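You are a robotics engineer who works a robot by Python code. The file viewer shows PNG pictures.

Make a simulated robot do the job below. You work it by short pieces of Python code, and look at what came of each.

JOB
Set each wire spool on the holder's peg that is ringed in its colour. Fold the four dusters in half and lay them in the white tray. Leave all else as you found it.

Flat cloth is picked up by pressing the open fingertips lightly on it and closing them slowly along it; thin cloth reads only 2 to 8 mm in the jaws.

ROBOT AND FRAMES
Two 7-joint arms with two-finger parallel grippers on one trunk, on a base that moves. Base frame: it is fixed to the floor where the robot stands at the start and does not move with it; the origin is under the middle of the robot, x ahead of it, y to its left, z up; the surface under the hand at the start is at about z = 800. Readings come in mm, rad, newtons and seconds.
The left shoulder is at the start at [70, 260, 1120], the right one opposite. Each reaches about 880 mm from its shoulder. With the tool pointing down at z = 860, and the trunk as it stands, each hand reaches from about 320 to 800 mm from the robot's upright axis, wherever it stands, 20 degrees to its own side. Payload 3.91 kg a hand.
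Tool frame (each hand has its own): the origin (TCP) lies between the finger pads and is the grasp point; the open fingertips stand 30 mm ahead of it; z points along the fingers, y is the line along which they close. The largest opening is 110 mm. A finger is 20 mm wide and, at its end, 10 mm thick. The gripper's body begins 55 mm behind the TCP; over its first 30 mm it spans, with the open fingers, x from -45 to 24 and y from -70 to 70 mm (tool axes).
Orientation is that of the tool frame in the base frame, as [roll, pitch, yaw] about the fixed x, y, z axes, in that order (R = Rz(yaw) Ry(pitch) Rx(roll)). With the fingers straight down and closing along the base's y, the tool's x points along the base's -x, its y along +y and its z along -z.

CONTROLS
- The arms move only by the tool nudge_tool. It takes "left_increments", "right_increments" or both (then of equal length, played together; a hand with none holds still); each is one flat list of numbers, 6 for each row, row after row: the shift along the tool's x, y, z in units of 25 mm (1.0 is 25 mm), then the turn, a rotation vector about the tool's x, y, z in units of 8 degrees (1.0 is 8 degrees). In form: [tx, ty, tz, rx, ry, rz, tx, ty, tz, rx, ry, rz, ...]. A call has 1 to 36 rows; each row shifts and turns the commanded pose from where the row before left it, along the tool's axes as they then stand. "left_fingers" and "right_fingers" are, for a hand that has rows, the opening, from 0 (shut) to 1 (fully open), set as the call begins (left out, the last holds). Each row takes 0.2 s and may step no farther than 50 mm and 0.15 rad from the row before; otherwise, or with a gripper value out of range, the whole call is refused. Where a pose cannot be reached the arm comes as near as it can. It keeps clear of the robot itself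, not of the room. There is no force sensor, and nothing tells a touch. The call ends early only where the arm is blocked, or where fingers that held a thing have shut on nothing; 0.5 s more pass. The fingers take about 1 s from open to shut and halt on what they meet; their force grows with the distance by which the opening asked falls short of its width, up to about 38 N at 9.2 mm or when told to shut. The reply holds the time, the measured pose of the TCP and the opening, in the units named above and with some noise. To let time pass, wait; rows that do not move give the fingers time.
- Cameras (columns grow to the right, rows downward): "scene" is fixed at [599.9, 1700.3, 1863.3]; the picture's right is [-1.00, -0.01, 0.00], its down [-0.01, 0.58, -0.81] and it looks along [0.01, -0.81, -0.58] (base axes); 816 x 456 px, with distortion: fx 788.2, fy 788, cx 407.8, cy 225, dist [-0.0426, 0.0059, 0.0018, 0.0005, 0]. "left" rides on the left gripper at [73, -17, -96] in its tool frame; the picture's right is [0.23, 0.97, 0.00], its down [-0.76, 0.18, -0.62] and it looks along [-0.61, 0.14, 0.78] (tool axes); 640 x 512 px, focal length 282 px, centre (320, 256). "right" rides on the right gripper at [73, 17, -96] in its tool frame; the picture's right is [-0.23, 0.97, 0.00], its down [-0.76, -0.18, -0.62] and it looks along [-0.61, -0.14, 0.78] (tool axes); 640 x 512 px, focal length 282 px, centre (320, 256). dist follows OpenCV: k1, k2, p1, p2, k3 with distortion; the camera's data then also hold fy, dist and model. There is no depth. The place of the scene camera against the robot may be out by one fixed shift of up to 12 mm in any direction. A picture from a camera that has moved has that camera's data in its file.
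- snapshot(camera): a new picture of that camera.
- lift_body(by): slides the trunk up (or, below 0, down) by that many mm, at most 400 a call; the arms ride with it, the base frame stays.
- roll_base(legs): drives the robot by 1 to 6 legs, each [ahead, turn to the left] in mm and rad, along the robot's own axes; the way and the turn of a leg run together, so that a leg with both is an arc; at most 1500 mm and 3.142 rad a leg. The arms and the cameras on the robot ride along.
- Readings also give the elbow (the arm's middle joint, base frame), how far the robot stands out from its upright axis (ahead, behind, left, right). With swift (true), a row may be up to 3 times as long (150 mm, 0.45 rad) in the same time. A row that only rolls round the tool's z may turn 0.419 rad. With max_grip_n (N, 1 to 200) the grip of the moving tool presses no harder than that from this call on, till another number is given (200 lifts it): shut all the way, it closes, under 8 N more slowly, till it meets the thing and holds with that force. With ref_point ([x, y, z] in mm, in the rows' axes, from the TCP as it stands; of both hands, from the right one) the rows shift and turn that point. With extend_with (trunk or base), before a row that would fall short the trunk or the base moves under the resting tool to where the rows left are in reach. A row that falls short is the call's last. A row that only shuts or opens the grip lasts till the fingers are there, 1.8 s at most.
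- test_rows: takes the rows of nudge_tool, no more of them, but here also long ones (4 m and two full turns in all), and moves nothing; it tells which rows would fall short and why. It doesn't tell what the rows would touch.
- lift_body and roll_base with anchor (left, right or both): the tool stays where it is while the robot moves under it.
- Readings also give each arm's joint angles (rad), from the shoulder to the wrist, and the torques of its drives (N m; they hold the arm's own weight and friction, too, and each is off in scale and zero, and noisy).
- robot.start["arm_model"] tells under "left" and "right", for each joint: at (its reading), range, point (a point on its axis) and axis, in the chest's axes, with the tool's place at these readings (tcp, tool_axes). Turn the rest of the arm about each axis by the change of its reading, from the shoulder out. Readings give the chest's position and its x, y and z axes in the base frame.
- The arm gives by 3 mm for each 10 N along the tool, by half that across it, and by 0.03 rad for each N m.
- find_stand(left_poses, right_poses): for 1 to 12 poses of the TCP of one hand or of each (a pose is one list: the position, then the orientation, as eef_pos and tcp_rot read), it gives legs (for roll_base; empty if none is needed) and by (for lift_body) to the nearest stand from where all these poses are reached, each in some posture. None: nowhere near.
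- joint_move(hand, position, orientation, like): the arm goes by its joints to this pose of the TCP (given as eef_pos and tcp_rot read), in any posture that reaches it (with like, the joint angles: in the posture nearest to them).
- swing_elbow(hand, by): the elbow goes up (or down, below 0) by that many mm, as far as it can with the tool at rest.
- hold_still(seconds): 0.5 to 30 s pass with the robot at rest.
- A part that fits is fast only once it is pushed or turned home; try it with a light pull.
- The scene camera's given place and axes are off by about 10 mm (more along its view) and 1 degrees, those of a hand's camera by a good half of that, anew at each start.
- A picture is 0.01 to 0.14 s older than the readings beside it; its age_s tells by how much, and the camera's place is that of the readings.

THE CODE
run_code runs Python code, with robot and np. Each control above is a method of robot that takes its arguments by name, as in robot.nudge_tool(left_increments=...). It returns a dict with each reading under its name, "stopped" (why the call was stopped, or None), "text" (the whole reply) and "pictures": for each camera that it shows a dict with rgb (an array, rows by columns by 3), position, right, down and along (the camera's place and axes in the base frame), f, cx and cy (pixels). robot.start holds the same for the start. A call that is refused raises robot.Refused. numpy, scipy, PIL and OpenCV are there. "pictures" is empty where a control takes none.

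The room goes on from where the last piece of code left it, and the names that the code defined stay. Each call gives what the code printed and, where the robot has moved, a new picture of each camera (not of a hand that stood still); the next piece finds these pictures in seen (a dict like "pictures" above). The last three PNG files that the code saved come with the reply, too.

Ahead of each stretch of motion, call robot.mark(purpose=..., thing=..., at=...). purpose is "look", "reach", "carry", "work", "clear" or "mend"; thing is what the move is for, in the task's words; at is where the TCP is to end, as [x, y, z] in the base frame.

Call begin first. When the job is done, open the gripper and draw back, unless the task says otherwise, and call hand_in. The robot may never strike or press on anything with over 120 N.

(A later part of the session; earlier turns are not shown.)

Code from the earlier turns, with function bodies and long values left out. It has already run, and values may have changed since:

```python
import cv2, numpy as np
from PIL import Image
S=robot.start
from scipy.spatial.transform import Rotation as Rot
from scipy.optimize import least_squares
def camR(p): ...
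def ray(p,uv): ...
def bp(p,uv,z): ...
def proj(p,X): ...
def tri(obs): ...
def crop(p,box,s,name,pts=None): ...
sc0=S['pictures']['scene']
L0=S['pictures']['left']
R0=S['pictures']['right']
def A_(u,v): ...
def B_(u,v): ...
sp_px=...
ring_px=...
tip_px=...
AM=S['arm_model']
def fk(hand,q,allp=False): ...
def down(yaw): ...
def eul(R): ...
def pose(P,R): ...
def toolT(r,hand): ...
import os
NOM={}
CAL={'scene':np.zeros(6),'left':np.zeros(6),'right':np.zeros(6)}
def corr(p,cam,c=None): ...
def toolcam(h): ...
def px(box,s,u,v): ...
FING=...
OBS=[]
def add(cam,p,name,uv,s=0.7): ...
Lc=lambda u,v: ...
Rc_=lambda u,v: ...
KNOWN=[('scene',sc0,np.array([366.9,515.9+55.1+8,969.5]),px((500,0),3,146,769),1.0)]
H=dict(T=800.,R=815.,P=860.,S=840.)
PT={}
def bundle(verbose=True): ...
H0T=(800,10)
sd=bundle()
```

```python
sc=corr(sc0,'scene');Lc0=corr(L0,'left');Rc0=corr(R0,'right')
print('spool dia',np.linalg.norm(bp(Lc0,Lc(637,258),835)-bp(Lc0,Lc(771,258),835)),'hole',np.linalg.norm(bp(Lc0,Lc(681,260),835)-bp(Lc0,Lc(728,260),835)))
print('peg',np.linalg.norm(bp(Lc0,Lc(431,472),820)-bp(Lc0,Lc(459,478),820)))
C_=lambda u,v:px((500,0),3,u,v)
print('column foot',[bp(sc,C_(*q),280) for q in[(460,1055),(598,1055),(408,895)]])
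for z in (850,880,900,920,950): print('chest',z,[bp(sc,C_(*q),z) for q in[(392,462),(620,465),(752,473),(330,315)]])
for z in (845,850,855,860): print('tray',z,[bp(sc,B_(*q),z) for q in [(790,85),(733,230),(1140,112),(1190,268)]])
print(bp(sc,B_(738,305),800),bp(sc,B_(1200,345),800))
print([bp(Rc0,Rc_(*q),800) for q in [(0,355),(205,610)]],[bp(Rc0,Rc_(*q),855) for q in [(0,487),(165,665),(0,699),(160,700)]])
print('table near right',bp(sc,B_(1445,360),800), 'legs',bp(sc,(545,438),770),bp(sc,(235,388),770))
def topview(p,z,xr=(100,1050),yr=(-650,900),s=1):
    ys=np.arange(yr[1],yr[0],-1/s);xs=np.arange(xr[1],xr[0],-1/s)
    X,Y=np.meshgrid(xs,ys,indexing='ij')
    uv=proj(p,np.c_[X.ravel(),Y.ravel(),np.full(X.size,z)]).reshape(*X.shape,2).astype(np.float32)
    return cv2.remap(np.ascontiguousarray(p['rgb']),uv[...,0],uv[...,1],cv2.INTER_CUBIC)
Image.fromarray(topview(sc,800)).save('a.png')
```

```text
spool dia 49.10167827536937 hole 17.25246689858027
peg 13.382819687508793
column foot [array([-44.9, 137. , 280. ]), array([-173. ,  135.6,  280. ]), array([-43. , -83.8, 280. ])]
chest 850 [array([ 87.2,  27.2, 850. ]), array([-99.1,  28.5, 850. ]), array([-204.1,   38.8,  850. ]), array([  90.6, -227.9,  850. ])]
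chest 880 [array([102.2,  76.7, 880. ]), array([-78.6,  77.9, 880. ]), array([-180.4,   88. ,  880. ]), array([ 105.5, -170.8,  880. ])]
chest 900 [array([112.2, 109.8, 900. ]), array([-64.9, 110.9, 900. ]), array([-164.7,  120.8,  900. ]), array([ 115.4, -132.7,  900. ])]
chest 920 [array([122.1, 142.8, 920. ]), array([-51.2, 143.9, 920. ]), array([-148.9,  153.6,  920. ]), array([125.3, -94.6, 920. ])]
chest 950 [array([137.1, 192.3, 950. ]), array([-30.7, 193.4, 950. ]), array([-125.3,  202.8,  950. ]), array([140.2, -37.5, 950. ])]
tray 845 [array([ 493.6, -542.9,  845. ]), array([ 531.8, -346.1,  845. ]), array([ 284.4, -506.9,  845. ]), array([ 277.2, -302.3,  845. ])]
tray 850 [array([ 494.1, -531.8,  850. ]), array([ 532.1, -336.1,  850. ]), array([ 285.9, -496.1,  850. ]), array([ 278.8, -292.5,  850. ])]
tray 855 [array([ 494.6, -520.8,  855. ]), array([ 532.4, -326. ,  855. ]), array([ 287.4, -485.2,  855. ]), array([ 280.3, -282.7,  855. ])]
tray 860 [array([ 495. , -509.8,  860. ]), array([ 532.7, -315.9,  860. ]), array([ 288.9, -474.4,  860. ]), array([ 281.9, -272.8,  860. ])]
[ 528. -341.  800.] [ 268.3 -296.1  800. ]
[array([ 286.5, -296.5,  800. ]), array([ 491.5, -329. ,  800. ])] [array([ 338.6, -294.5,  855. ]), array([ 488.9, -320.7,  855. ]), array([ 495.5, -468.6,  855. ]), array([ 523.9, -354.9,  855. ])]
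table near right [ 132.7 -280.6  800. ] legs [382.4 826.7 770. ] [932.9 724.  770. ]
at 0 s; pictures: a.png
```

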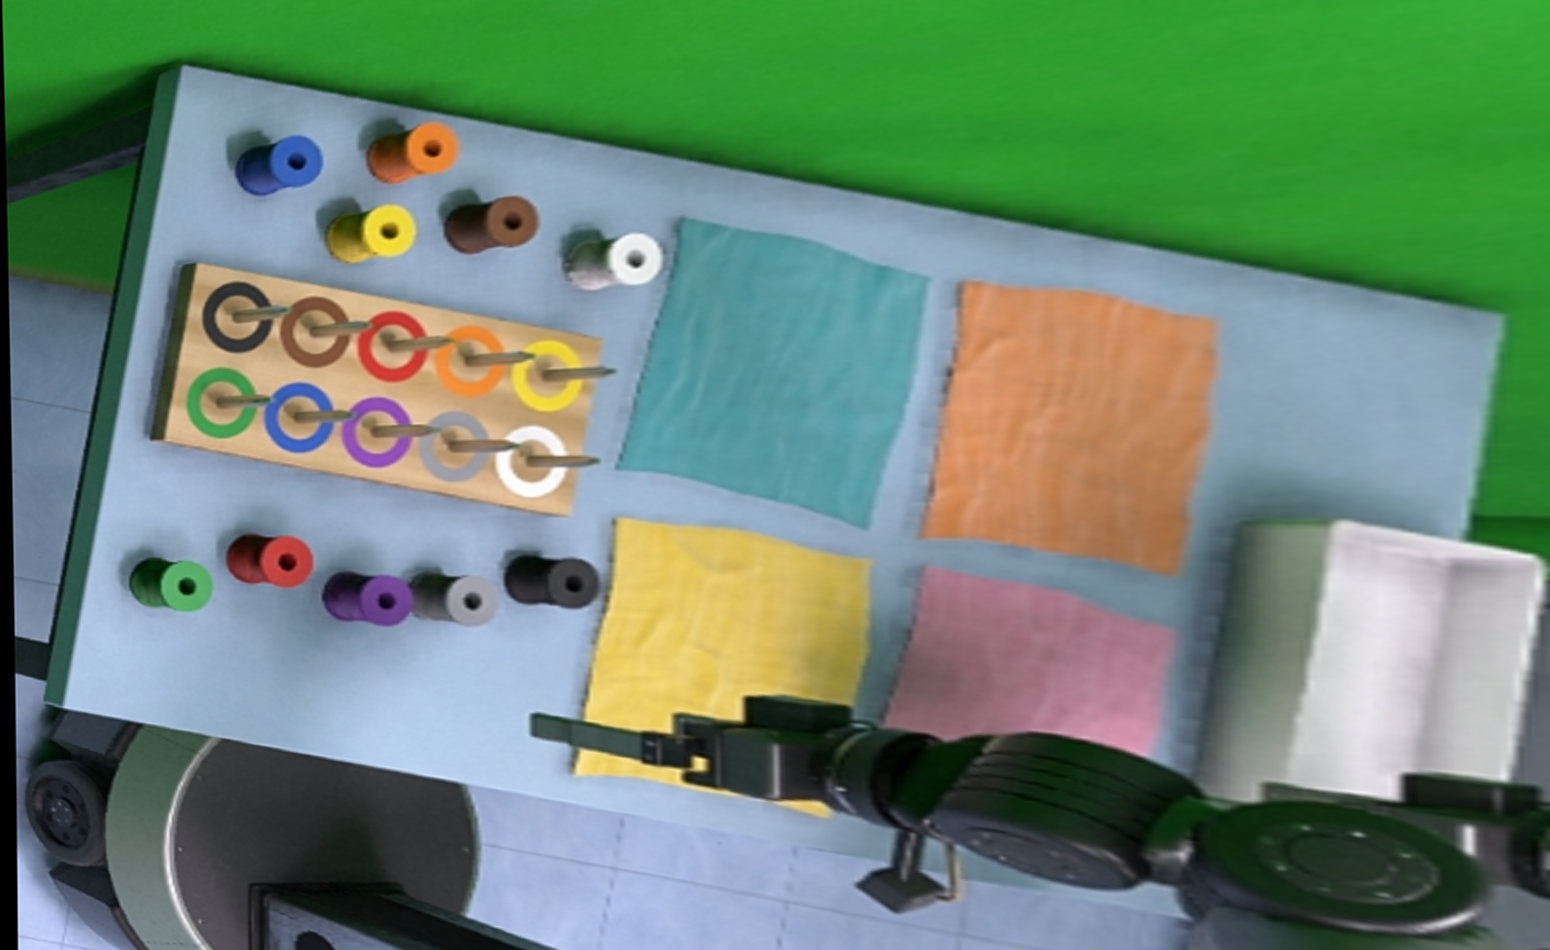

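```python
TH=np.arctan2(-(716.2-837.4)*-1,984.7-343.1); TH=np.radians(-10.75)
eu=np.array([np.cos(TH),np.sin(TH),0]);ev=np.array([-np.sin(TH),np.cos(TH),0]);ez=np.array([0,0,1.])
def uv_(P): return np.array([P[:2]@eu[:2],P[:2]@ev[:2]])
def W(u,v,z): return u*eu+v*ev+z*ez
crop(sc0,(180,360,400,456),6,'a.png')
crop(sc0,(360,0,520,110),6,'b.png')
crop(L0,(440,150,640,400),4,'c.png')
for q in [(305,455),(322,412)]: print('wall floor',uv_(bp(sc,q,0)))
for q in [(540,308),(640,245)]: print('L floor',uv_(bp(Lc0,q,0)))
print('other table leg',bp(sc,(772,203),0),bp(sc,(753,132),0))
def ik(hand,P,R,base=(0,0,0),zc=1120,q0=None,n=6,seed=0):
    Rb=Rot.from_euler('z',base[2]).as_matrix(); Pc=Rb.T@(np.array(P,float)-[base[0],base[1],zc]); Rc=Rb.T@R
    rg=np.array(AM[hand]['range']);mid=rg.mean(1);half=(rg[:,1]-rg[:,0])/2
    def f(q):
        p,r=fk(hand,q); return np.r_[p-Pc,200*Rot.from_matrix(r@Rc.T).as_rotvec(),0.5*((q-mid)/half)**3]
    q0=np.array(AM[hand]['at']) if q0 is None else q0
    o=least_squares(f,np.clip(q0,rg[:,0]+1e-3,rg[:,1]-1e-3),bounds=(rg[:,0],rg[:,1]),max_nfev=60)
    return o.x,np.linalg.norm(o.fun[:6]),np.min(np.minimum(o.x-rg[:,0],rg[:,1]-o.x))
for base,items in (((0,0,0),['S:grey','R:grey','S:purple','R:purple','S:black']),((175,80,np.radians(-25)),['R:black','S:red','R:red','S:green','R:green','S:blue','R:blue','S:yellow','R:yellow','S:brown','R:brown','S:orange','R:orange','S:white','R:white'])):
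    for n in items:
        q,e,m=ik('left',np.r_[PT[n][:2],832 if n[0]=='S' else 900],down(25),base)
        print(n,np.round(q,2).tolist(),round(e,1),round(m,2))
```

```text
wall floor [856.1 454.2]
wall floor [854.4 293.7]
L floor [ 835.2 2244.6]
L floor [ 308.9 2295.7]
other table leg [-845.9 -995.     0. ] [ -962.9 -1585.2     0. ]
S:grey [-0.94, 2.23, 0.42, 1.89, -0.87, 0.17, 2.82] 0.0 0.18
R:grey [-1.1, 2.52, 0.59, 1.24, -1.02, 0.57, 2.6] 0.0 0.05
S:purple [-0.89, 2.15, 0.3, 1.69, -0.86, 0.28, 2.58] 0.0 0.26
R:purple [-1.15, 2.56, 0.37, 0.97, -0.89, 0.8, 2.47] 0.0 0.0
S:black [-1.15, 2.3, 0.8, 1.94, -1.04, 0.12, 3.0] 8.1 0.0
R:black [0.03, 2.0, -0.74, 1.4, -0.93, 0.54, 2.28] 0.0 0.53
S:red [0.52, 2.25, -1.69, 2.09, -0.43, 0.12, 2.31] 0.0 0.31
R:red [0.11, 2.05, -0.57, 1.96, -0.98, 0.28, 2.75] 0.0 0.25
S:green [0.69, 2.24, -1.86, 1.76, -0.49, 0.34, 2.07] 0.0 0.32
R:green [0.43, 2.1, -1.14, 1.62, -0.9, 0.45, 2.25] 0.0 0.47
S:blue [-1.14, 2.09, -0.01, 0.83, -0.59, 0.88, 2.53] 0.0 0.02
R:blue [0.49, 2.14, -1.08, 1.93, -0.93, 0.3, 2.47] 0.0 0.42
S:yellow [-0.66, 1.94, 0.04, 1.44, -0.95, 0.37, 2.56] 0.0 0.44
R:yellow [-0.37, 1.71, 0.41, 2.19, -1.47, 0.21, 3.0] 38.6 0.0
S:brown [-0.85, 2.07, 0.29, 1.63, -0.93, 0.28, 2.88] 0.0 0.12
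R:brown [0.13, 2.04, -0.71, 1.71, -0.96, 0.38, 2.51] 0.0 0.5
S:orange [-1.05, 2.15, 0.26, 1.15, -0.84, 0.58, 2.63] 0.0 0.1
R:orange [0.08, 1.88, -0.25, 2.16, -1.26, 0.17, 3.0] 0.0 0.0
S:white [-1.15, 2.05, 0.85, 1.79, -1.17, 0.17, 3.0] 26.4 0.0
R:white [-0.39, 2.57, -0.81, 2.51, -0.0, -0.01, 3.0] 25.6 0.0
at 0 s; pictures: a.png, b.png, c.png
```

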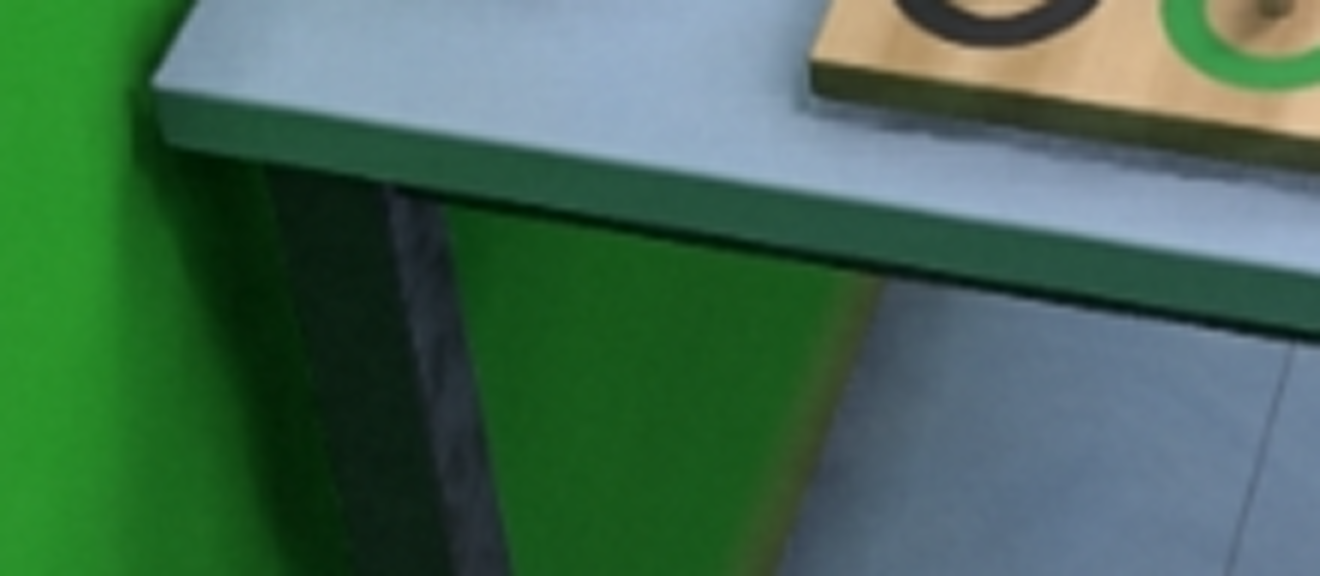

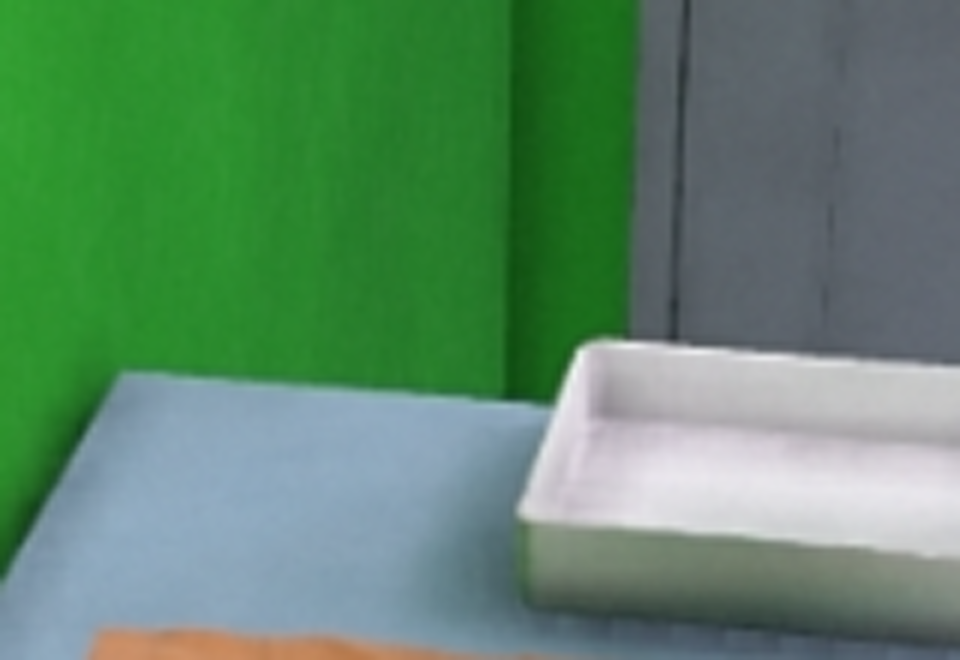

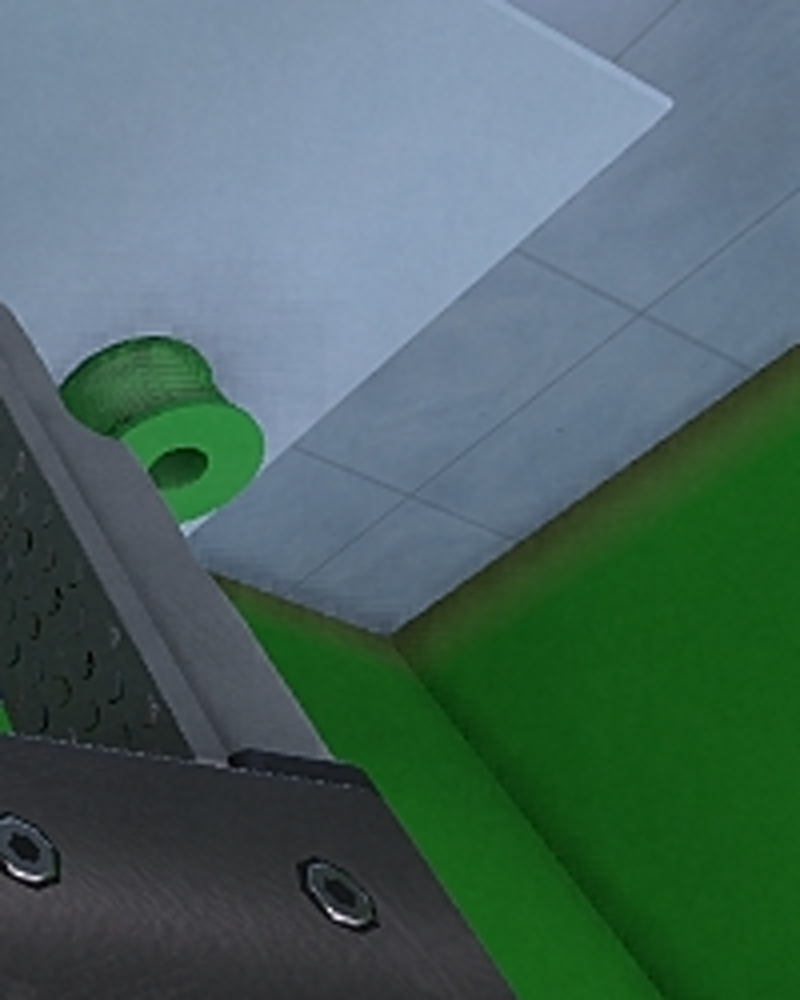

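```python
from scipy.spatial.transform import Slerp
def tool(yaw,tilt=0,roll=0):
    # yaw: heading of the hand's forward side (deg); tilt: fingers lean forward (deg); roll: about forward axis
    return Rot.from_euler('z',yaw,degrees=True).as_matrix()@Rot.from_euler('y',-tilt,degrees=True).as_matrix()@Rot.from_euler('x',roll,degrees=True).as_matrix()@np.diag([-1.,1,-1])
CMD={h:toolT(S,h) for h in('left','right')}
CMD={h:(CMD[h][0],tool(0)) for h in CMD}
LAST=[S]
def dense(start,wps,M=60):
    # wps: (P,R,blend,speed); segment i is run at speed i; corners rounded
    Ps=[np.array(start[0],float)]+[np.array(w[0],float) for w in wps]; Rs=[start[1]]
    for w in wps: Rs.append(Rs[-1] if w[1] is None else w[1])
    n=len(wps); s=np.linspace(0,n,n*M+1)
    P=np.array([np.interp(s,np.arange(n+1),np.array(Ps)[:,k]) for k in range(3)]).T
    for i in range(1,n):
        b=wps[i-1][2]
        if b<=0: continue
        la,lb=np.linalg.norm(Ps[i]-Ps[i-1]),np.linalg.norm(Ps[i+1]-Ps[i])
        if min(la,lb)<1e-6: continue
        fa=min(b/la,0.5 if i>1 else .95);fb=min(b/lb,0.5 if i<n-1 else .95)
        A=Ps[i]+(Ps[i-1]-Ps[i])*fa;B=Ps[i]+(Ps[i+1]-Ps[i])*fb
        m=(s>=i-fa)&(s<=i+fb); t=np.interp(s[m],[i-fa,i,i+fb],[0,.5,1])[:,None]
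        P[m]=(1-t)**2*A+2*t*(1-t)*Ps[i]+t*t*B
    R=Slerp(np.arange(n+1),Rot.from_matrix(np.array(Rs)))(s)
    V=np.array([wps[min(int(x),n-1)][3] for x in s],float)
    return P,R,V
def timed(D,acc=450,wmax=0.66):
    hs=list(D);N=len(D[hs[0]][0]);V=np.min([D[h][2] for h in hs],0)
    ds=np.full(N-1,1e-6)
    for h in hs:
        P,R,_=D[h]; dp=np.linalg.norm(np.diff(P,axis=0),axis=1); da=(R[:-1].inv()*R[1:]).magnitude()
        ds=np.maximum(ds,np.maximum(dp,da*np.maximum(V[1:],V[:-1])/wmax))
    v=V.copy();v[0]=v[-1]=0
    for i in range(1,N): v[i]=min(v[i],np.sqrt(v[i-1]**2+2*acc*ds[i-1]))
    for i in range(N-2,-1,-1): v[i]=min(v[i],np.sqrt(v[i+1]**2+2*acc*ds[i]))
    t=np.r_[0,np.cumsum(2*ds/(v[1:]+v[:-1]+1e-9))]
    n=max(1,int(np.ceil(t[-1]/0.2))); k=np.interp(np.linspace(0,t[-1],n+1)[1:],t,np.arange(N))
    out={}
    for h in hs:
        P,R,_=D[h]
        out[h]=list(zip(np.array([np.interp(k,np.arange(N),P[:,j]) for j in range(3)]).T,Slerp(np.arange(N),R)(np.clip(k,0,N-1)).as_matrix()))
    return out
def rows_of(start,poses):
    P,R=start;r=[]
    for Pn,Rn in poses:
        r+=list(R.T@(Pn-P)/25)+list(np.degrees(Rot.from_matrix(R.T@Rn).as_rotvec())/8);P,R=Pn,Rn
    return [float(x) for x in r]
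def plan(acc=450,**wps): return timed({h:dense(CMD[h],w) for h,w in wps.items()},acc)
def test(pl): 
    r=robot.test_rows(**{h+'_increments':rows_of(CMD[h],p) for h,p in pl.items()}); return r['text']
def report(r,hs=('left','right')):
    for h in hs:
        P,R=toolT(r,h); print(h,P,'err',P-CMD[h][0],'rot',np.degrees(Rot.from_matrix(R@CMD[h][1].T).as_rotvec()),'w',r[h+'_gripper_width'],'q',r[h+'_joint angles'],'elb',r[h+'_elbow'])
    print('t',r['clock'],'stopped',r['stopped'],'chest',r['chest position'],r['robot x, y, heading'])
def run(pl,fingers={},quiet=False,pre=0,**kw):
    a={}
    for h,p in pl.items():
        a[h+'_increments']=rows_of(CMD[h],[CMD[h]]*pre+list(p))
        if h in fingers: a[h+'_fingers']=float(fingers[h]/110)
    r=robot.nudge_tool(**a,**kw); LAST[0]=r
    for h,p in pl.items(): CMD[h]=p[-1]
    if not quiet or r['stopped']: report(r,list(pl))
    if r['stopped']:
        print(r['text']); raise RuntimeError('stopped')
    return r
def grip(fingers,n=1,**kw): return run({h:[CMD[h]]*n for h in fingers},fingers,**kw)
def xyz(n,z): return np.r_[PT[n][:2],z]
def fl(P): return [float(x) for x in P]
Rg=tool(-10)
pl=plan(left=[(xyz('S:grey',945),Rg,40,200),(xyz('S:grey',905),Rg,0,150)])
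print(len(pl['left']),test(pl))
robot.mark(purpose='reach',thing='grey wire spool',at=fl(xyz('S:grey',832)))
r=run(pl,{'left':72})
print(r['pictures'].keys())
```

```text
6 every row is in reach
left [453.4 469.  905.2] err [-0.3 -0.4  0.2] rot [ 0.1 -0.1  0.3] w 72.0 q [-0.679, 2.349, 0.213, 1.941, -0.796, 0.333, 2.269] elb [263.0, 525.0, 1312.0]
t 1.8 stopped None chest [-0.0, 0.2, 1120.2] [-1.0, -0.7, -0.002]
dict_keys([])
at 2 s; pictures: scene, left
```

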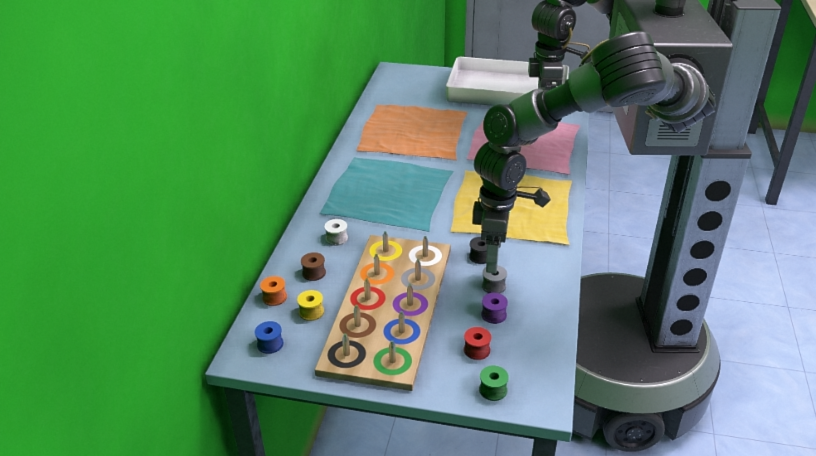

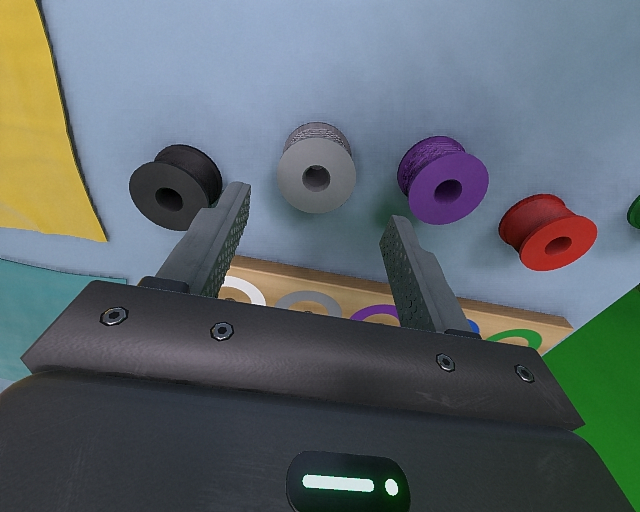

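```python
def look(h,n=4):
    rs=[robot.snapshot(camera=h) for _ in range(n)]
    ps=[r['pictures'][h] for r in rs]; p=dict(ps[-1])
    for k in('position','right','down','along'): p[k]=np.mean([q[k] for q in ps],0)
    p['rgb']=np.mean([q['rgb'] for q in ps],0).round().astype(np.uint8)
    p['_sd']=np.std([q['position'] for q in ps],0); p['_r']=rs[-1]
    return p
L1=look('left',6); print(L1['_sd'],L1['_r'].keys(),L1['position'],L1['_r'].get('clock'))
from scipy.ndimage import map_coordinates
def fitcircle(p,c,r0,dr=3.,minedge=6,maskfn=None,fixr=False):
    # p corrected camera; c 3D centre guess; edge search on the horizontal plane through c
    im=p['rgb'].astype(float); c=np.array(c,float).copy(); r=r0
    for it in range(3):
        th=np.linspace(0,2*np.pi,72,endpoint=False); rr=np.arange(-dr,dr+.01,.1)+r
        X=c+np.stack([np.outer(np.cos(th),rr),np.outer(np.sin(th),rr),np.zeros((72,len(rr)))],-1)
        uv=proj(p,X.reshape(-1,3))
        v=np.stack([map_coordinates(im[...,k],[uv[:,1],uv[:,0]],order=1,mode='nearest') for k in range(3)],-1).reshape(72,-1,3)
        from scipy.ndimage import gaussian_filter1d
        g=np.linalg.norm(gaussian_filter1d(v,4,axis=1,order=1),axis=-1)*10
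        j=g.argmax(1); ok=(g.max(1)>minedge)&(j>1)&(j<len(rr)-2)
        if maskfn is not None: ok&=maskfn(uv.reshape(72,-1,2)[np.arange(72),j])
        E=X[np.arange(72),j][ok,:2]
        if len(E)<10: return None
        o=least_squares(lambda x:np.r_[np.linalg.norm(E-x[:2],axis=1)-x[2],(x[2]-r0)*(3 if fixr else 0)],[c[0],c[1],r],loss='cauchy',f_scale=.25)
        c[:2]=o.x[:2]; r=o.x[2]; dr=max(dr*.7,1.5)
    return c,r,int((np.abs(o.fun)<.5).sum())
for p in (L0,L1):
    q=corr(p,'left')
    for k in('black','grey','purple','red'):
        n='S:'+k
        print(k,PT[n],fitcircle(q,PT[n],8.5),fitcircle(q,PT[n],24.5))
q=corr(L1,'left')
crop(L1,(80,110,600,370),3,'a.png',proj(q,[PT[n] for n in PT]))
```

```text
[0. 0. 0.] dict_keys(['stopped', 'text', 'taken', 'pictures']) [ 379.4  464.1 1000.3] None
black [471.1 372.  835.2] (array([472.7, 369.1, 835.2]), np.float64(11.865858179000313), 31) (array([470.6, 372.7, 835.2]), np.float64(25.342603507844633), 27)
grey [453.7 469.4 835.2] (array([453.8, 469.4, 835.2]), np.float64(8.654208881536965), 73) (array([453.7, 469.4, 835.2]), np.float64(24.739189647848356), 63)
purple [453.9 553.  835.2] (array([454.3, 552.6, 835.2]), np.float64(8.616834417404899), 68) (array([454.1, 552.6, 835.2]), np.float64(24.872238388162796), 60)
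red [491.9 648.9 835.2] (array([492.2, 649. , 835.2]), np.float64(8.66754486973054), 61) (array([492. , 649. , 835.2]), np.float64(24.959859980250908), 50)
black [471.1 372.  835.2] (array([470.9, 371.2, 835.2]), np.float64(8.619055025715475), 67) (array([470.8, 371.3, 835.2]), np.float64(24.437241640000313), 56)
grey [453.7 469.4 835.2] (array([454.9, 470.3, 835.2]), np.float64(11.070559060869499), 15) (array([451.1, 463.4, 835.2]), np.float64(20.235961862241695), 14)
purple [453.9 553.  835.2] (array([454.7, 551.9, 835.2]), np.float64(8.627475764581808), 65) (array([454.8, 551.6, 835.2]), np.float64(24.851043058859187), 69)
red [491.9 648.9 835.2] (array([492.8, 648.5, 835.2]), np.float64(8.854995777023849), 65) (array([492.7, 648.5, 835.2]), np.float64(25.00211443373744), 68)
at 2 s; pictures: a.png
```

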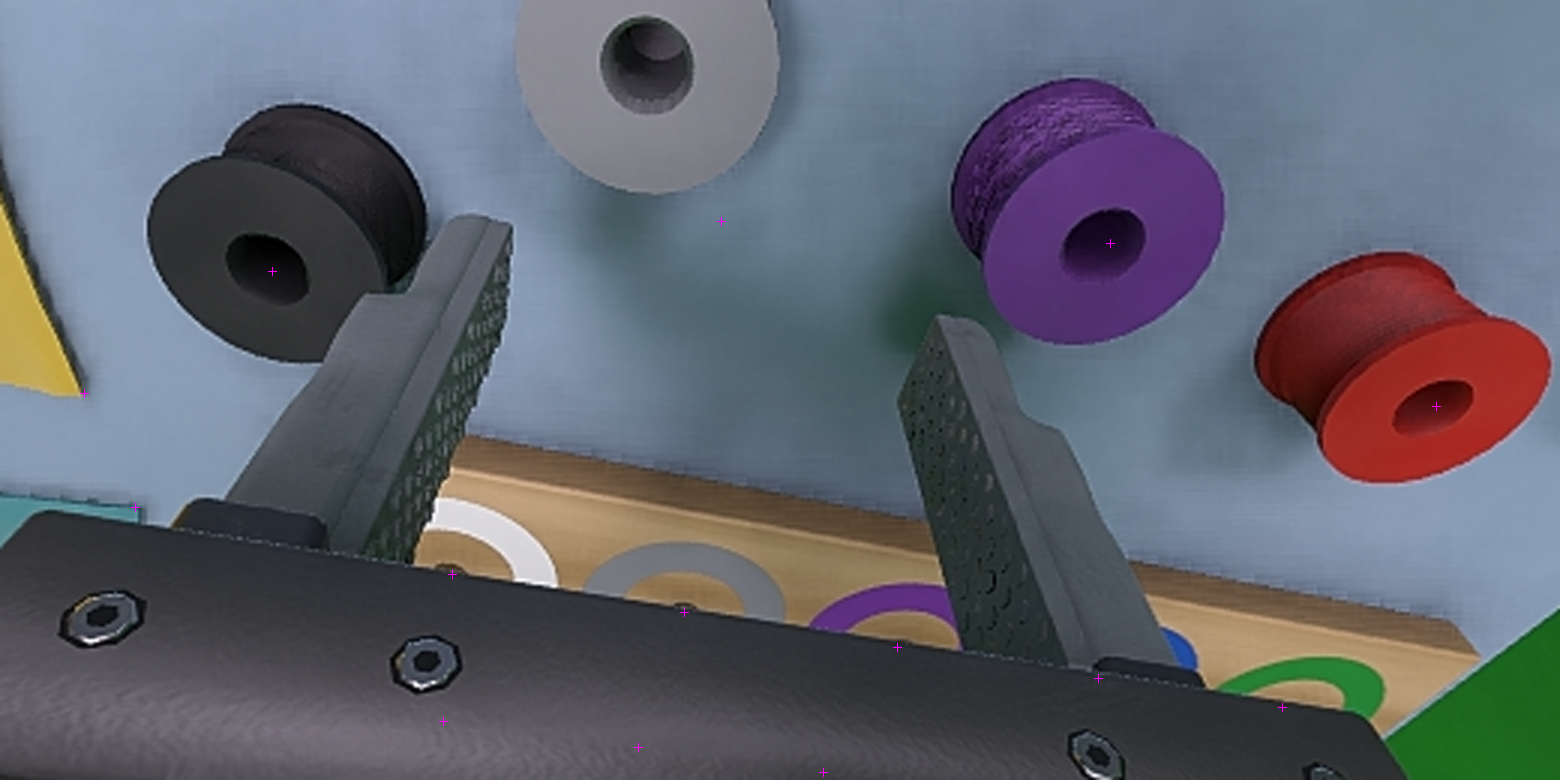

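```python
a=robot.snapshot(camera='left');b=robot.snapshot(camera='scene')
print(a['text'],a['taken'],b['text'])
Image.fromarray(np.hstack([seen['left']['rgb'],a['pictures']['left']['rgb']])).save('a.png')
Image.fromarray(np.hstack([seen['scene']['rgb'][200:420,420:600],b['pictures']['scene']['rgb'][200:420,420:600]])).resize((1440,880),Image.BICUBIC).save('b.png')
```

```text
taken  taken
at 2 s; pictures: a.png, b.png
```

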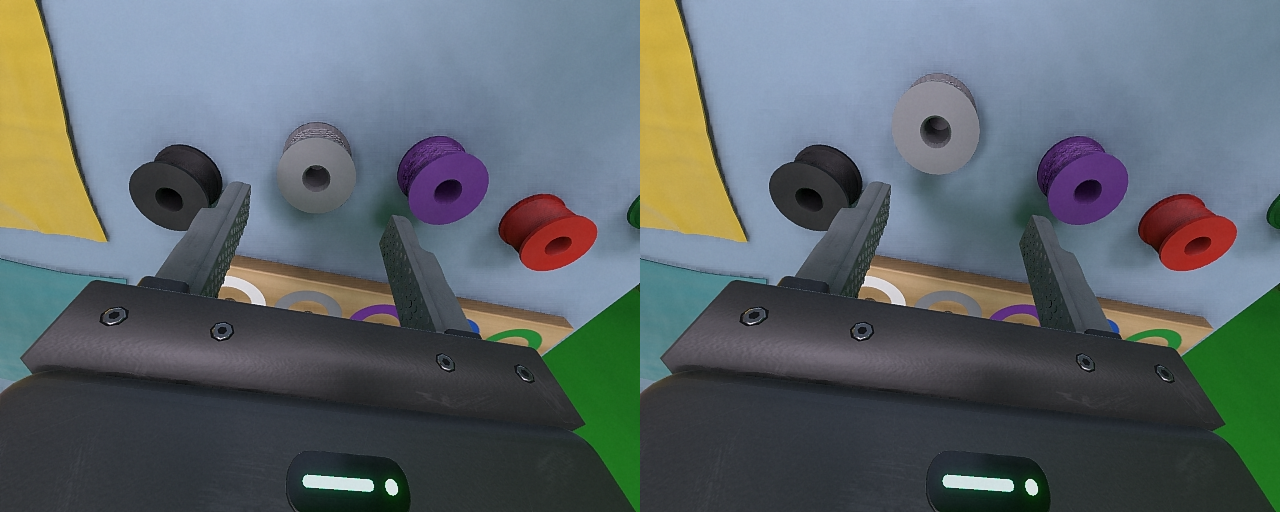

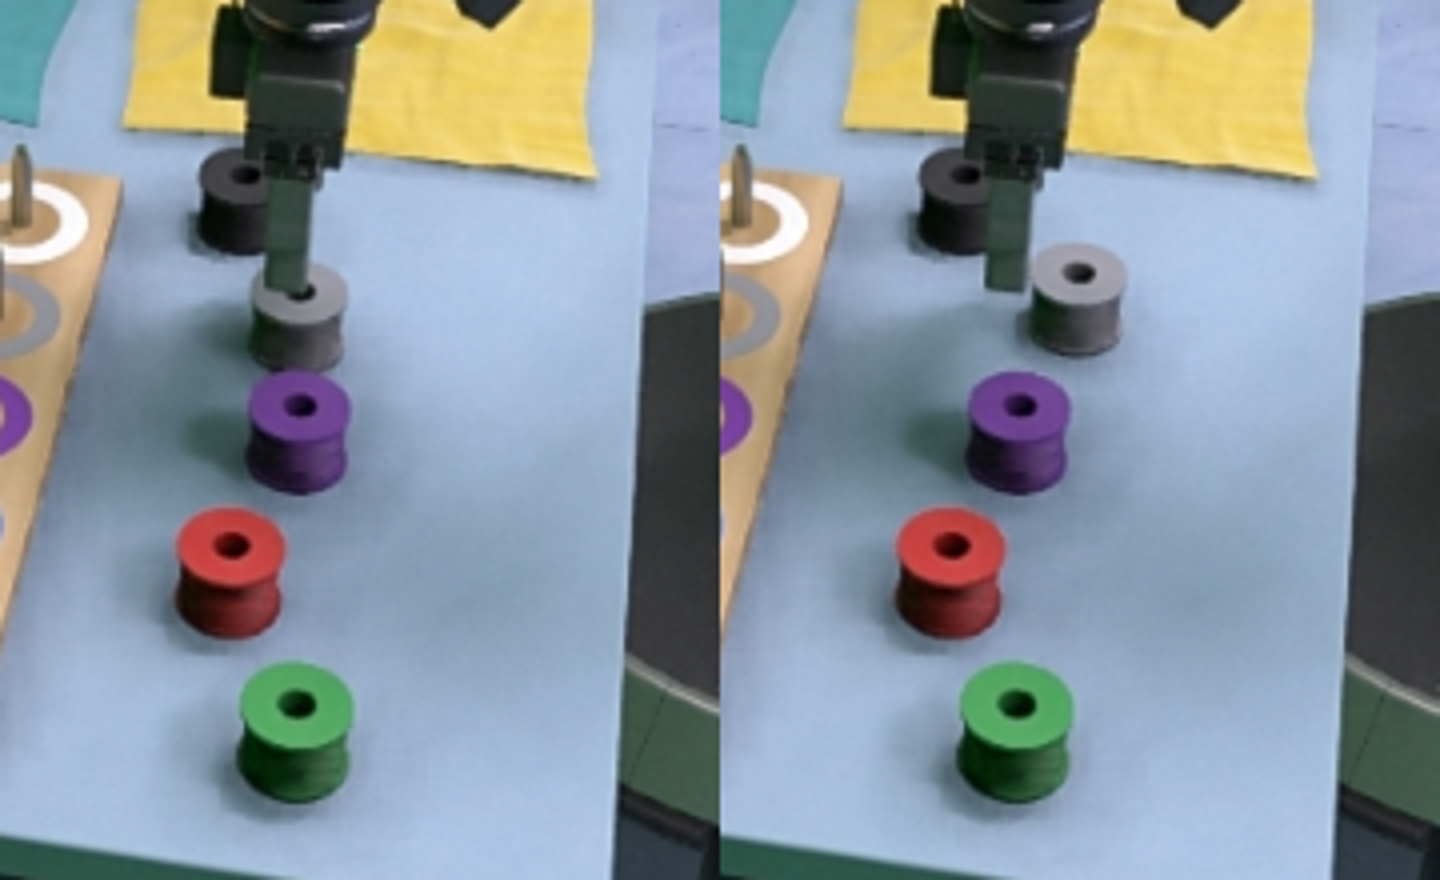

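```python
sc1=look('scene',4)
def obs_circle(cam,p,name,r0,guess=None,dr=3,s=.5,minn=25,**kw):
    q=corr(p,cam); g=PT[name] if guess is None else guess
    f=fitcircle(q,g,r0,dr,**kw)
    if f is None or f[2]<minn: print('no fit',name,f); return None
    add(cam,p,name,proj(q,f[0]),s); return f
g=bp(corr(L1,'left'),(295.7,131.7),H['S']); print(g)
print(obs_circle('left',L1,'S:grey2',24.8,g), obs_circle('scene',sc1,'S:grey2',24.8,g,dr=5))
for k in('black','purple','red'): print(obs_circle('left',L1,'S:'+k,8.6))
D_=lambda u,v:px((80,110),3,u,v)
FING+=[('left',(1,-1,72),D_(514,228)),('left',(1,1,72),D_(938,315)),('left',(-1,1,72),D_(897,403))]
add('left',L1,'T:yFL',D_(83,397),1);add('left',L1,'T:tNL',D_(139,507),1)
# rings: outer edge where visible
def bodymask(uv): return uv[:,1]<(281+(uv[:,0]-92)*(346-281)/(530-92)-3)
for p in (L0,L1):
    for k in('white','grey','purple','blue','green'):
        print(k,PT['R:'+k],fitcircle(corr(p,'left'),PT['R:'+k],35,4,maskfn=bodymask))
for k in ring_px: print(k,PT['R:'+k],fitcircle(corr(sc0,'scene'),PT['R:'+k],35,5))
sd=bundle()
for n in PT:
    if n[0]!='T':print(n,PT[n],sd[n])
```

```text
[423.7 453.9 835.2]
(array([423.9, 453.7, 835.2]), np.float64(24.645791012918966), 72) (array([418.1, 452.2, 835.2]), np.float64(25.186235975901138), 37)
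(array([470.9, 371.2, 835.2]), np.float64(8.619054850240957), 67)
(array([454.7, 551.9, 835.2]), np.float64(8.627475873585103), 65)
(array([492.8, 648.5, 835.2]), np.float64(8.854996190654443), 65)
white [588.8 390.4 816.6] (array([588.8, 390.1, 816.6]), np.float64(34.54635981109823), 44)
grey [603.6 466.  816.6] (array([603.4, 465.9, 816.6]), np.float64(34.93977480552538), 35)
purple [617.9 541.6 816.6] (array([618.6, 542.4, 816.6]), np.float64(34.69801867660499), 36)
blue [631.8 618.9 816.6] (array([633.7, 619.1, 816.6]), np.float64(34.73954079704328), 26)
green [646.2 695.3 816.6] (array([646.1, 697.3, 816.6]), np.float64(32.16362589852132), 10)
white [588.8 390.4 816.6] (array([590.9, 387.4, 816.6]), np.float64(36.826242268036545), 22)
grey [603.6 466.  816.6] (array([604.8, 465.1, 816.6]), np.float64(35.386664391483905), 31)
purple [617.9 541.6 816.6] (array([621.4, 543.1, 816.6]), np.float64(37.3833102379768), 18)
blue [631.8 618.9 816.6] (array([635.3, 618.7, 816.6]), np.float64(35.732232942293614), 15)
green [646.2 695.3 816.6] (array([650.6, 696.8, 816.6]), np.float64(35.798610322390196), 26)
yellow [673.1 375.2 816.6] (array([673.3, 374. , 816.6]), np.float64(34.80290642304233), 49)
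white [588.8 390.4 816.6] (array([589.1, 389.5, 816.6]), np.float64(34.87749940197992), 52)
orange [687.4 450.5 816.6] (array([687.7, 449.9, 816.6]), np.float64(34.60076254466022), 42)
grey [603.6 466.  816.6] (array([603.3, 465.8, 816.6]), np.float64(34.98878003628736), 47)
red [702.  526.7 816.6] (array([701.9, 526.2, 816.6]), np.float64(34.63941612540609), 53)
purple [617.9 541.6 816.6] (array([617.6, 541.8, 816.6]), np.float64(34.54762741640312), 58)
brown [716.2 602.6 816.6] (array([716.4, 602.6, 816.6]), np.float64(34.783605389629315), 52)
blue [631.8 618.9 816.6] (array([632.2, 618.1, 816.6]), np.float64(34.49738368930341), 57)
black [730.5 679.4 816.6] (array([730.7, 678.9, 816.6]), np.float64(34.72746500417717), 61)
green [646.2 695.3 816.6] (array([646.5, 694.5, 816.6]), np.float64(34.73515599562569), 64)
scene [ 9.7 -0.1  9.7] [-0.93, -0.7, 0.04] sd [5.7 5.  7.7] [0.17, 0.19, 0.23]
left [ 0.7 -0.3 -2.6] [-0.4, -0.13, 0.03] sd [0.6 0.6 0.5] [0.22, 0.21, 0.13]
right [ 7.8 -5.1 12.4] [0.34, -0.04, 0.06] sd [0.6 0.6 0.4] [0.25, 0.2, 0.13]
{'T': np.float64(799.5), 'R': np.float64(815.7), 'P': np.float64(866.6), 'S': np.float64(834.3)} [1.4 1.6 1.5 1.1] w 9.491022146915078 cost 22.925967537596406 188
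big [('scene', 'S:grey2', [-2.2, 0.6])]
R:black [732.3 678.8 815.7] [2.1 2.1]
R:blue [633.4 618.3 815.7] [1.6 1.7]
R:brown [717.9 601.8 815.7] [2. 2.]
R:green [647.8 694.8 815.7] [1.7 1.9]
R:grey [605.1 465.2 815.7] [1.4 1.3]
R:orange [689.  449.4 815.7] [1.8 1.9]
R:purple [619.4 540.8 815.7] [1.5 1.6]
R:red [703.7 525.8 815.7] [1.9 1.9]
R:white [590.2 389.3 815.7] [1.4 1.1]
R:yellow [674.7 374.  815.7] [1.8 1.9]
S:black [471.4 370.5 834.3] [0.8 0.7]
S:blue [880.7 638.3 834.3] [2.8 2.9]
S:brown [822.9 429.4 834.3] [2.5 2.7]
S:green [469.7 746.7 834.3] [1.2 1.7]
S:grey [454.8 468.9 834.3] [1. 1.]
S:orange [893.2 507.1 834.3] [2.8 3. ]
S:purple [455.1 552.1 834.3] [0.6 0.7]
S:red [493.3 648.7 834.3] [0.9 1.4]
S:white [786.1 309.9 834.3] [2.4 2.7]
S:yellow [813.6 549.1 834.3] [2.4 2.6]
S:grey2 [423.9 453.6 834.3] [0.5 0.4]
at 2 s; pictures: none, as the robot has not moved
```

```python
OBS[:]=[o for o in OBS if not(o[0]=='scene' and (o[2]=='S:grey2' or o[2][0]=='R'))]
for k in ring_px: obs_circle('scene',sc0,'R:'+k,34.7,s=.3)
obs_circle('scene',sc1,'S:grey2',8.6,dr=4,s=.4)
sd=bundle()
print(PT['S:grey2'])
g=xyz('S:grey2',832)
robot.mark(purpose='reach',thing='grey wire spool',at=fl(g))
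r=run(plan(left=[(g+[0,0,52],Rg,20,120),(g,Rg,0,100)]))
La=look('left',2)
print(fitcircle(corr(La,'left'),PT['S:grey2'],8.6))
crop(La,(180,130,480,380),3,'a.png',proj(corr(La,'left'),PT['S:grey2']))
```

```text
scene [9.1 0.4 9.6] [-0.92, -0.69, 0.01] sd [5.6 5.  7.7] [0.16, 0.19, 0.23]
left [ 0.7 -0.4 -2.6] [-0.43, -0.12, 0.04] sd [0.6 0.6 0.5] [0.22, 0.21, 0.13]
right [ 7.8 -5.1 12.4] [0.32, -0.05, 0.06] sd [0.6 0.6 0.4] [0.25, 0.2, 0.13]
{'T': np.float64(799.4), 'R': np.float64(815.8), 'P': np.float64(866.3), 'S': np.float64(834.2)} [1.4 1.6 1.5 1.1] w 9.49343906945945 cost 26.98710808900755 188
big [('scene', 'S:grey2', [-2.5, 0.5])]
[423.9 453.6 834.2]
left [423.7 453.5 831.4] err [-0.2 -0.1 -0.6] rot [ 0.1 -0.   0.3] w 72.0 q [-0.845, 2.302, 0.227, 2.035, -0.716, 0.119, 2.325] elb [283.0, 537.0, 1269.0]
t 3.5 stopped None chest [0.2, 0.2, 1120.2] [-1.0, -0.7, -0.002]
(array([428.5, 452. , 834.2]), np.float64(10.513775368205618), 16)
at 4 s; pictures: scene, left, a.png
```

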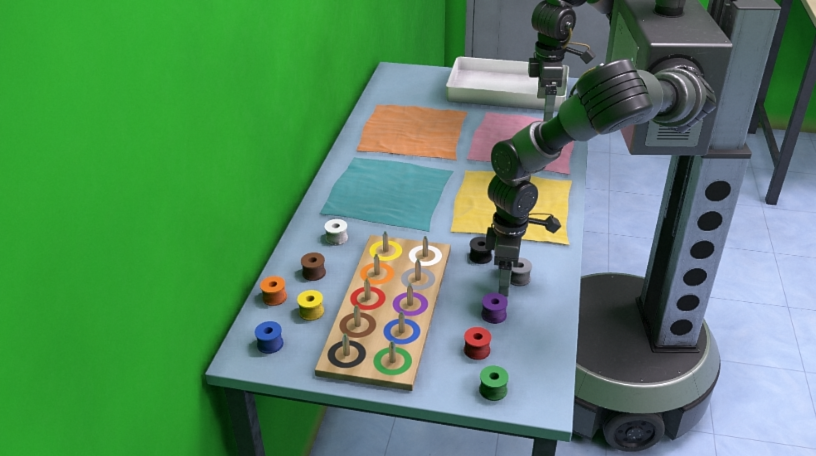

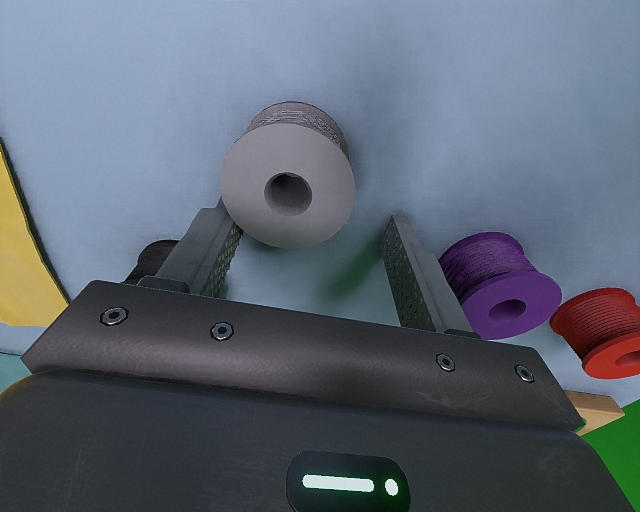

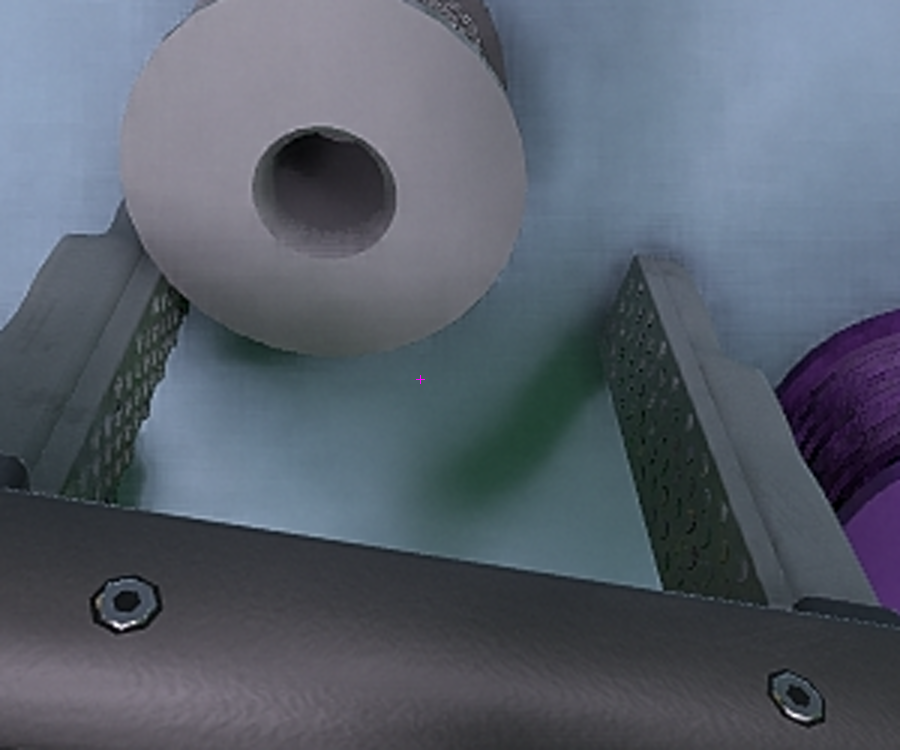

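```python
import time
def spool_at(p,cam,guess_uv=None,guess=None):
    q=corr(p,cam); g=bp(q,guess_uv,H['S']) if guess is None else guess
    return fitcircle(q,g,8.6,4)
print(spool_at(La,'left',(288,193)),spool_at(seen['left'],'left',(288,193)))
for i in range(5):
    p=robot.snapshot(camera='left')['pictures']['left']; print(spool_at(p,'left',(288,193))); time.sleep(.5)
s2=look('scene',2)
print(spool_at(s2,'scene',(520,264)))
Image.fromarray(p['rgb']).save('a.png')
Image.fromarray(np.hstack([x['rgb'][220:340,450:570] for x in (sc0,sc1,s2)])).resize((1800,600),Image.BICUBIC).save('b.png')
```

```text
(array([395.8, 440.2, 834.2]), np.float64(8.748492926161564), 71) (array([395.8, 440.2, 834.2]), np.float64(8.747386185944306), 72)
(array([395.8, 440.2, 834.2]), np.float64(8.747952764513443), 72)
(array([395.8, 440.2, 834.2]), np.float64(8.743020402832066), 72)
(array([395.8, 440.2, 834.2]), np.float64(8.748397781185169), 71)
(array([395.8, 440.2, 834.2]), np.float64(8.751563482399582), 71)
(array([395.8, 440.2, 834.2]), np.float64(8.74829975387778), 71)
(array([396.2, 441.3, 834.2]), np.float64(7.357869049485498), 47)
at 4 s; pictures: a.png, b.png
```

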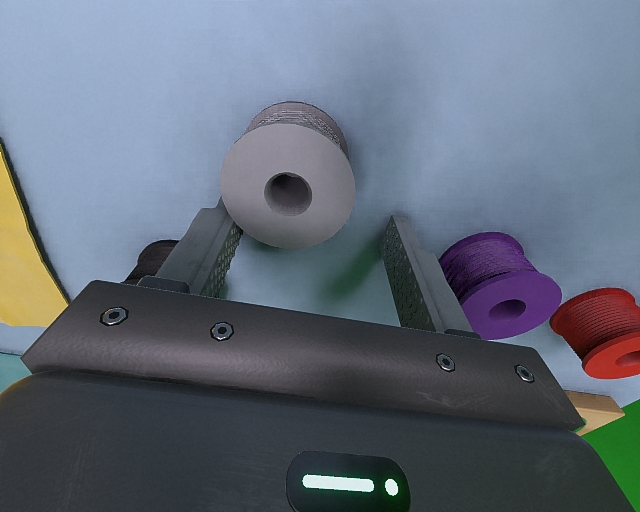

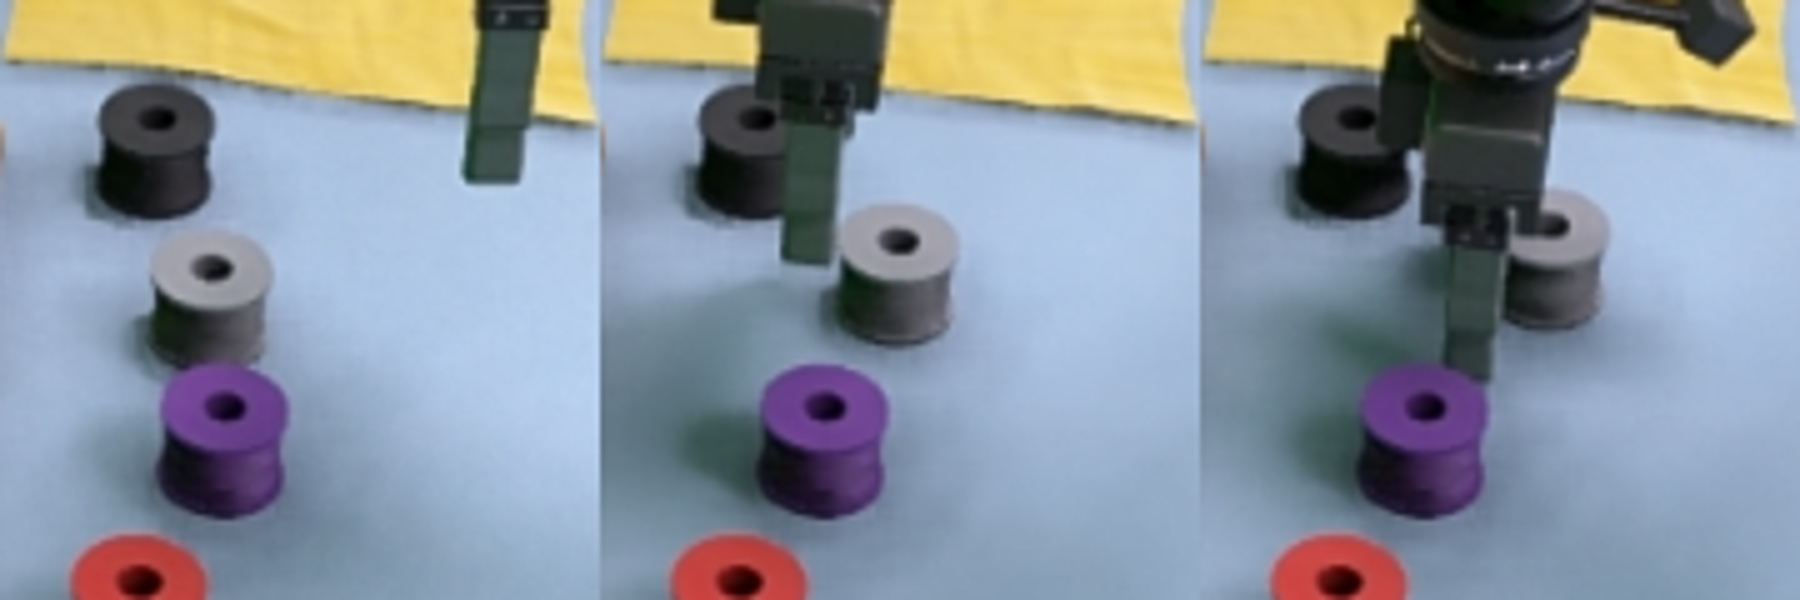

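```python
OBS[:]=[o for o in OBS if o[2]!='S:grey2']
print(obs_circle('left',La,'S:purple',8.6), obs_circle('left',La,'S:grey3',8.6,np.array([395.8,440.2,H['S']])))
sd=bundle()
g=xyz('S:grey3',832); P0=CMD['left'][0]
robot.mark(purpose='mend',thing='grey wire spool',at=fl(g))
d=g-P0; yv=Rg[:,1]
r=run(plan(left=[(P0+yv*(d@yv),Rg,16,80),(g,Rg,0,80)]))
def inhand(h='left',r0=8.6,zs=None,p=None):
    p=look(h,1) if p is None else p
    P,R=toolT(LAST[0],h)
    f=fitcircle(corr(p,h),np.r_[CMD[h][0][:2],H['S'] if zs is None else zs],r0,4)
    return f,p
f,p=inhand(); print(f,g)
if f and f[2]>50 and np.linalg.norm(f[0][:2]-g[:2])<3:
    robot.mark(purpose='reach',thing='grey wire spool',at=fl(g))
    r=grip({'left':0},max_grip_n=15)
    f,p=inhand(); print(f)
```

```text
(array([454.4, 551.1, 834.2]), np.float64(8.839067893988743), 60) (array([395.8, 440.2, 834.2]), np.float64(8.743090162442446), 72)
scene [ 7.5 -0.4  5.3] [-0.96, -0.65, -0.07] sd [5.6 5.  6.4] [0.16, 0.19, 0.23]
left [ 0.7 -0.1 -2.5] [-0.31, -0.12, -0.03] sd [0.6 0.6 0.5] [0.2, 0.2, 0.13]
right [ 8.1 -5.1 12.5] [0.34, -0.18, 0.05] sd [0.5 0.6 0.4] [0.24, 0.15, 0.12]
{'T': np.float64(798.9), 'R': np.float64(814.8), 'P': np.float64(865.5), 'S': np.float64(833.4)} [1.1 1.1 1.1 0.7] w 9.479673563953677 cost 17.131487288714165 188
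big []
left [397.  439.6 831.7] err [ 0.6 -0.5 -0.3] rot [ 0.1 -0.2  0.3] w 72.0 q [-0.815, 2.281, 0.216, 2.147, -0.728, 0.047, 2.377] elb [274.0, 543.0, 1271.0]
t 4.6 stopped None chest [-0.0, 0.4, 1120.2] [-1.0, -0.7, -0.002]
(array([395.6, 440.7, 833.4]), np.float64(8.910275786401243), 64) [396.4 440.1 832. ]
left [396.5 439.9 831.9] err [ 0.1 -0.2 -0.1] rot [-0.  -0.1 -0. ] w 48.6 q [-0.813, 2.279, 0.216, 2.147, -0.728, 0.047, 2.37] elb [273.0, 543.0, 1271.0]
t 6.4 stopped None chest [0.1, 0.4, 1120.2] [-1.0, -0.7, -0.002]
(array([396.8, 439.5, 833.4]), np.float64(8.877649385909098), 60)
at 6 s; pictures: scene, left
```

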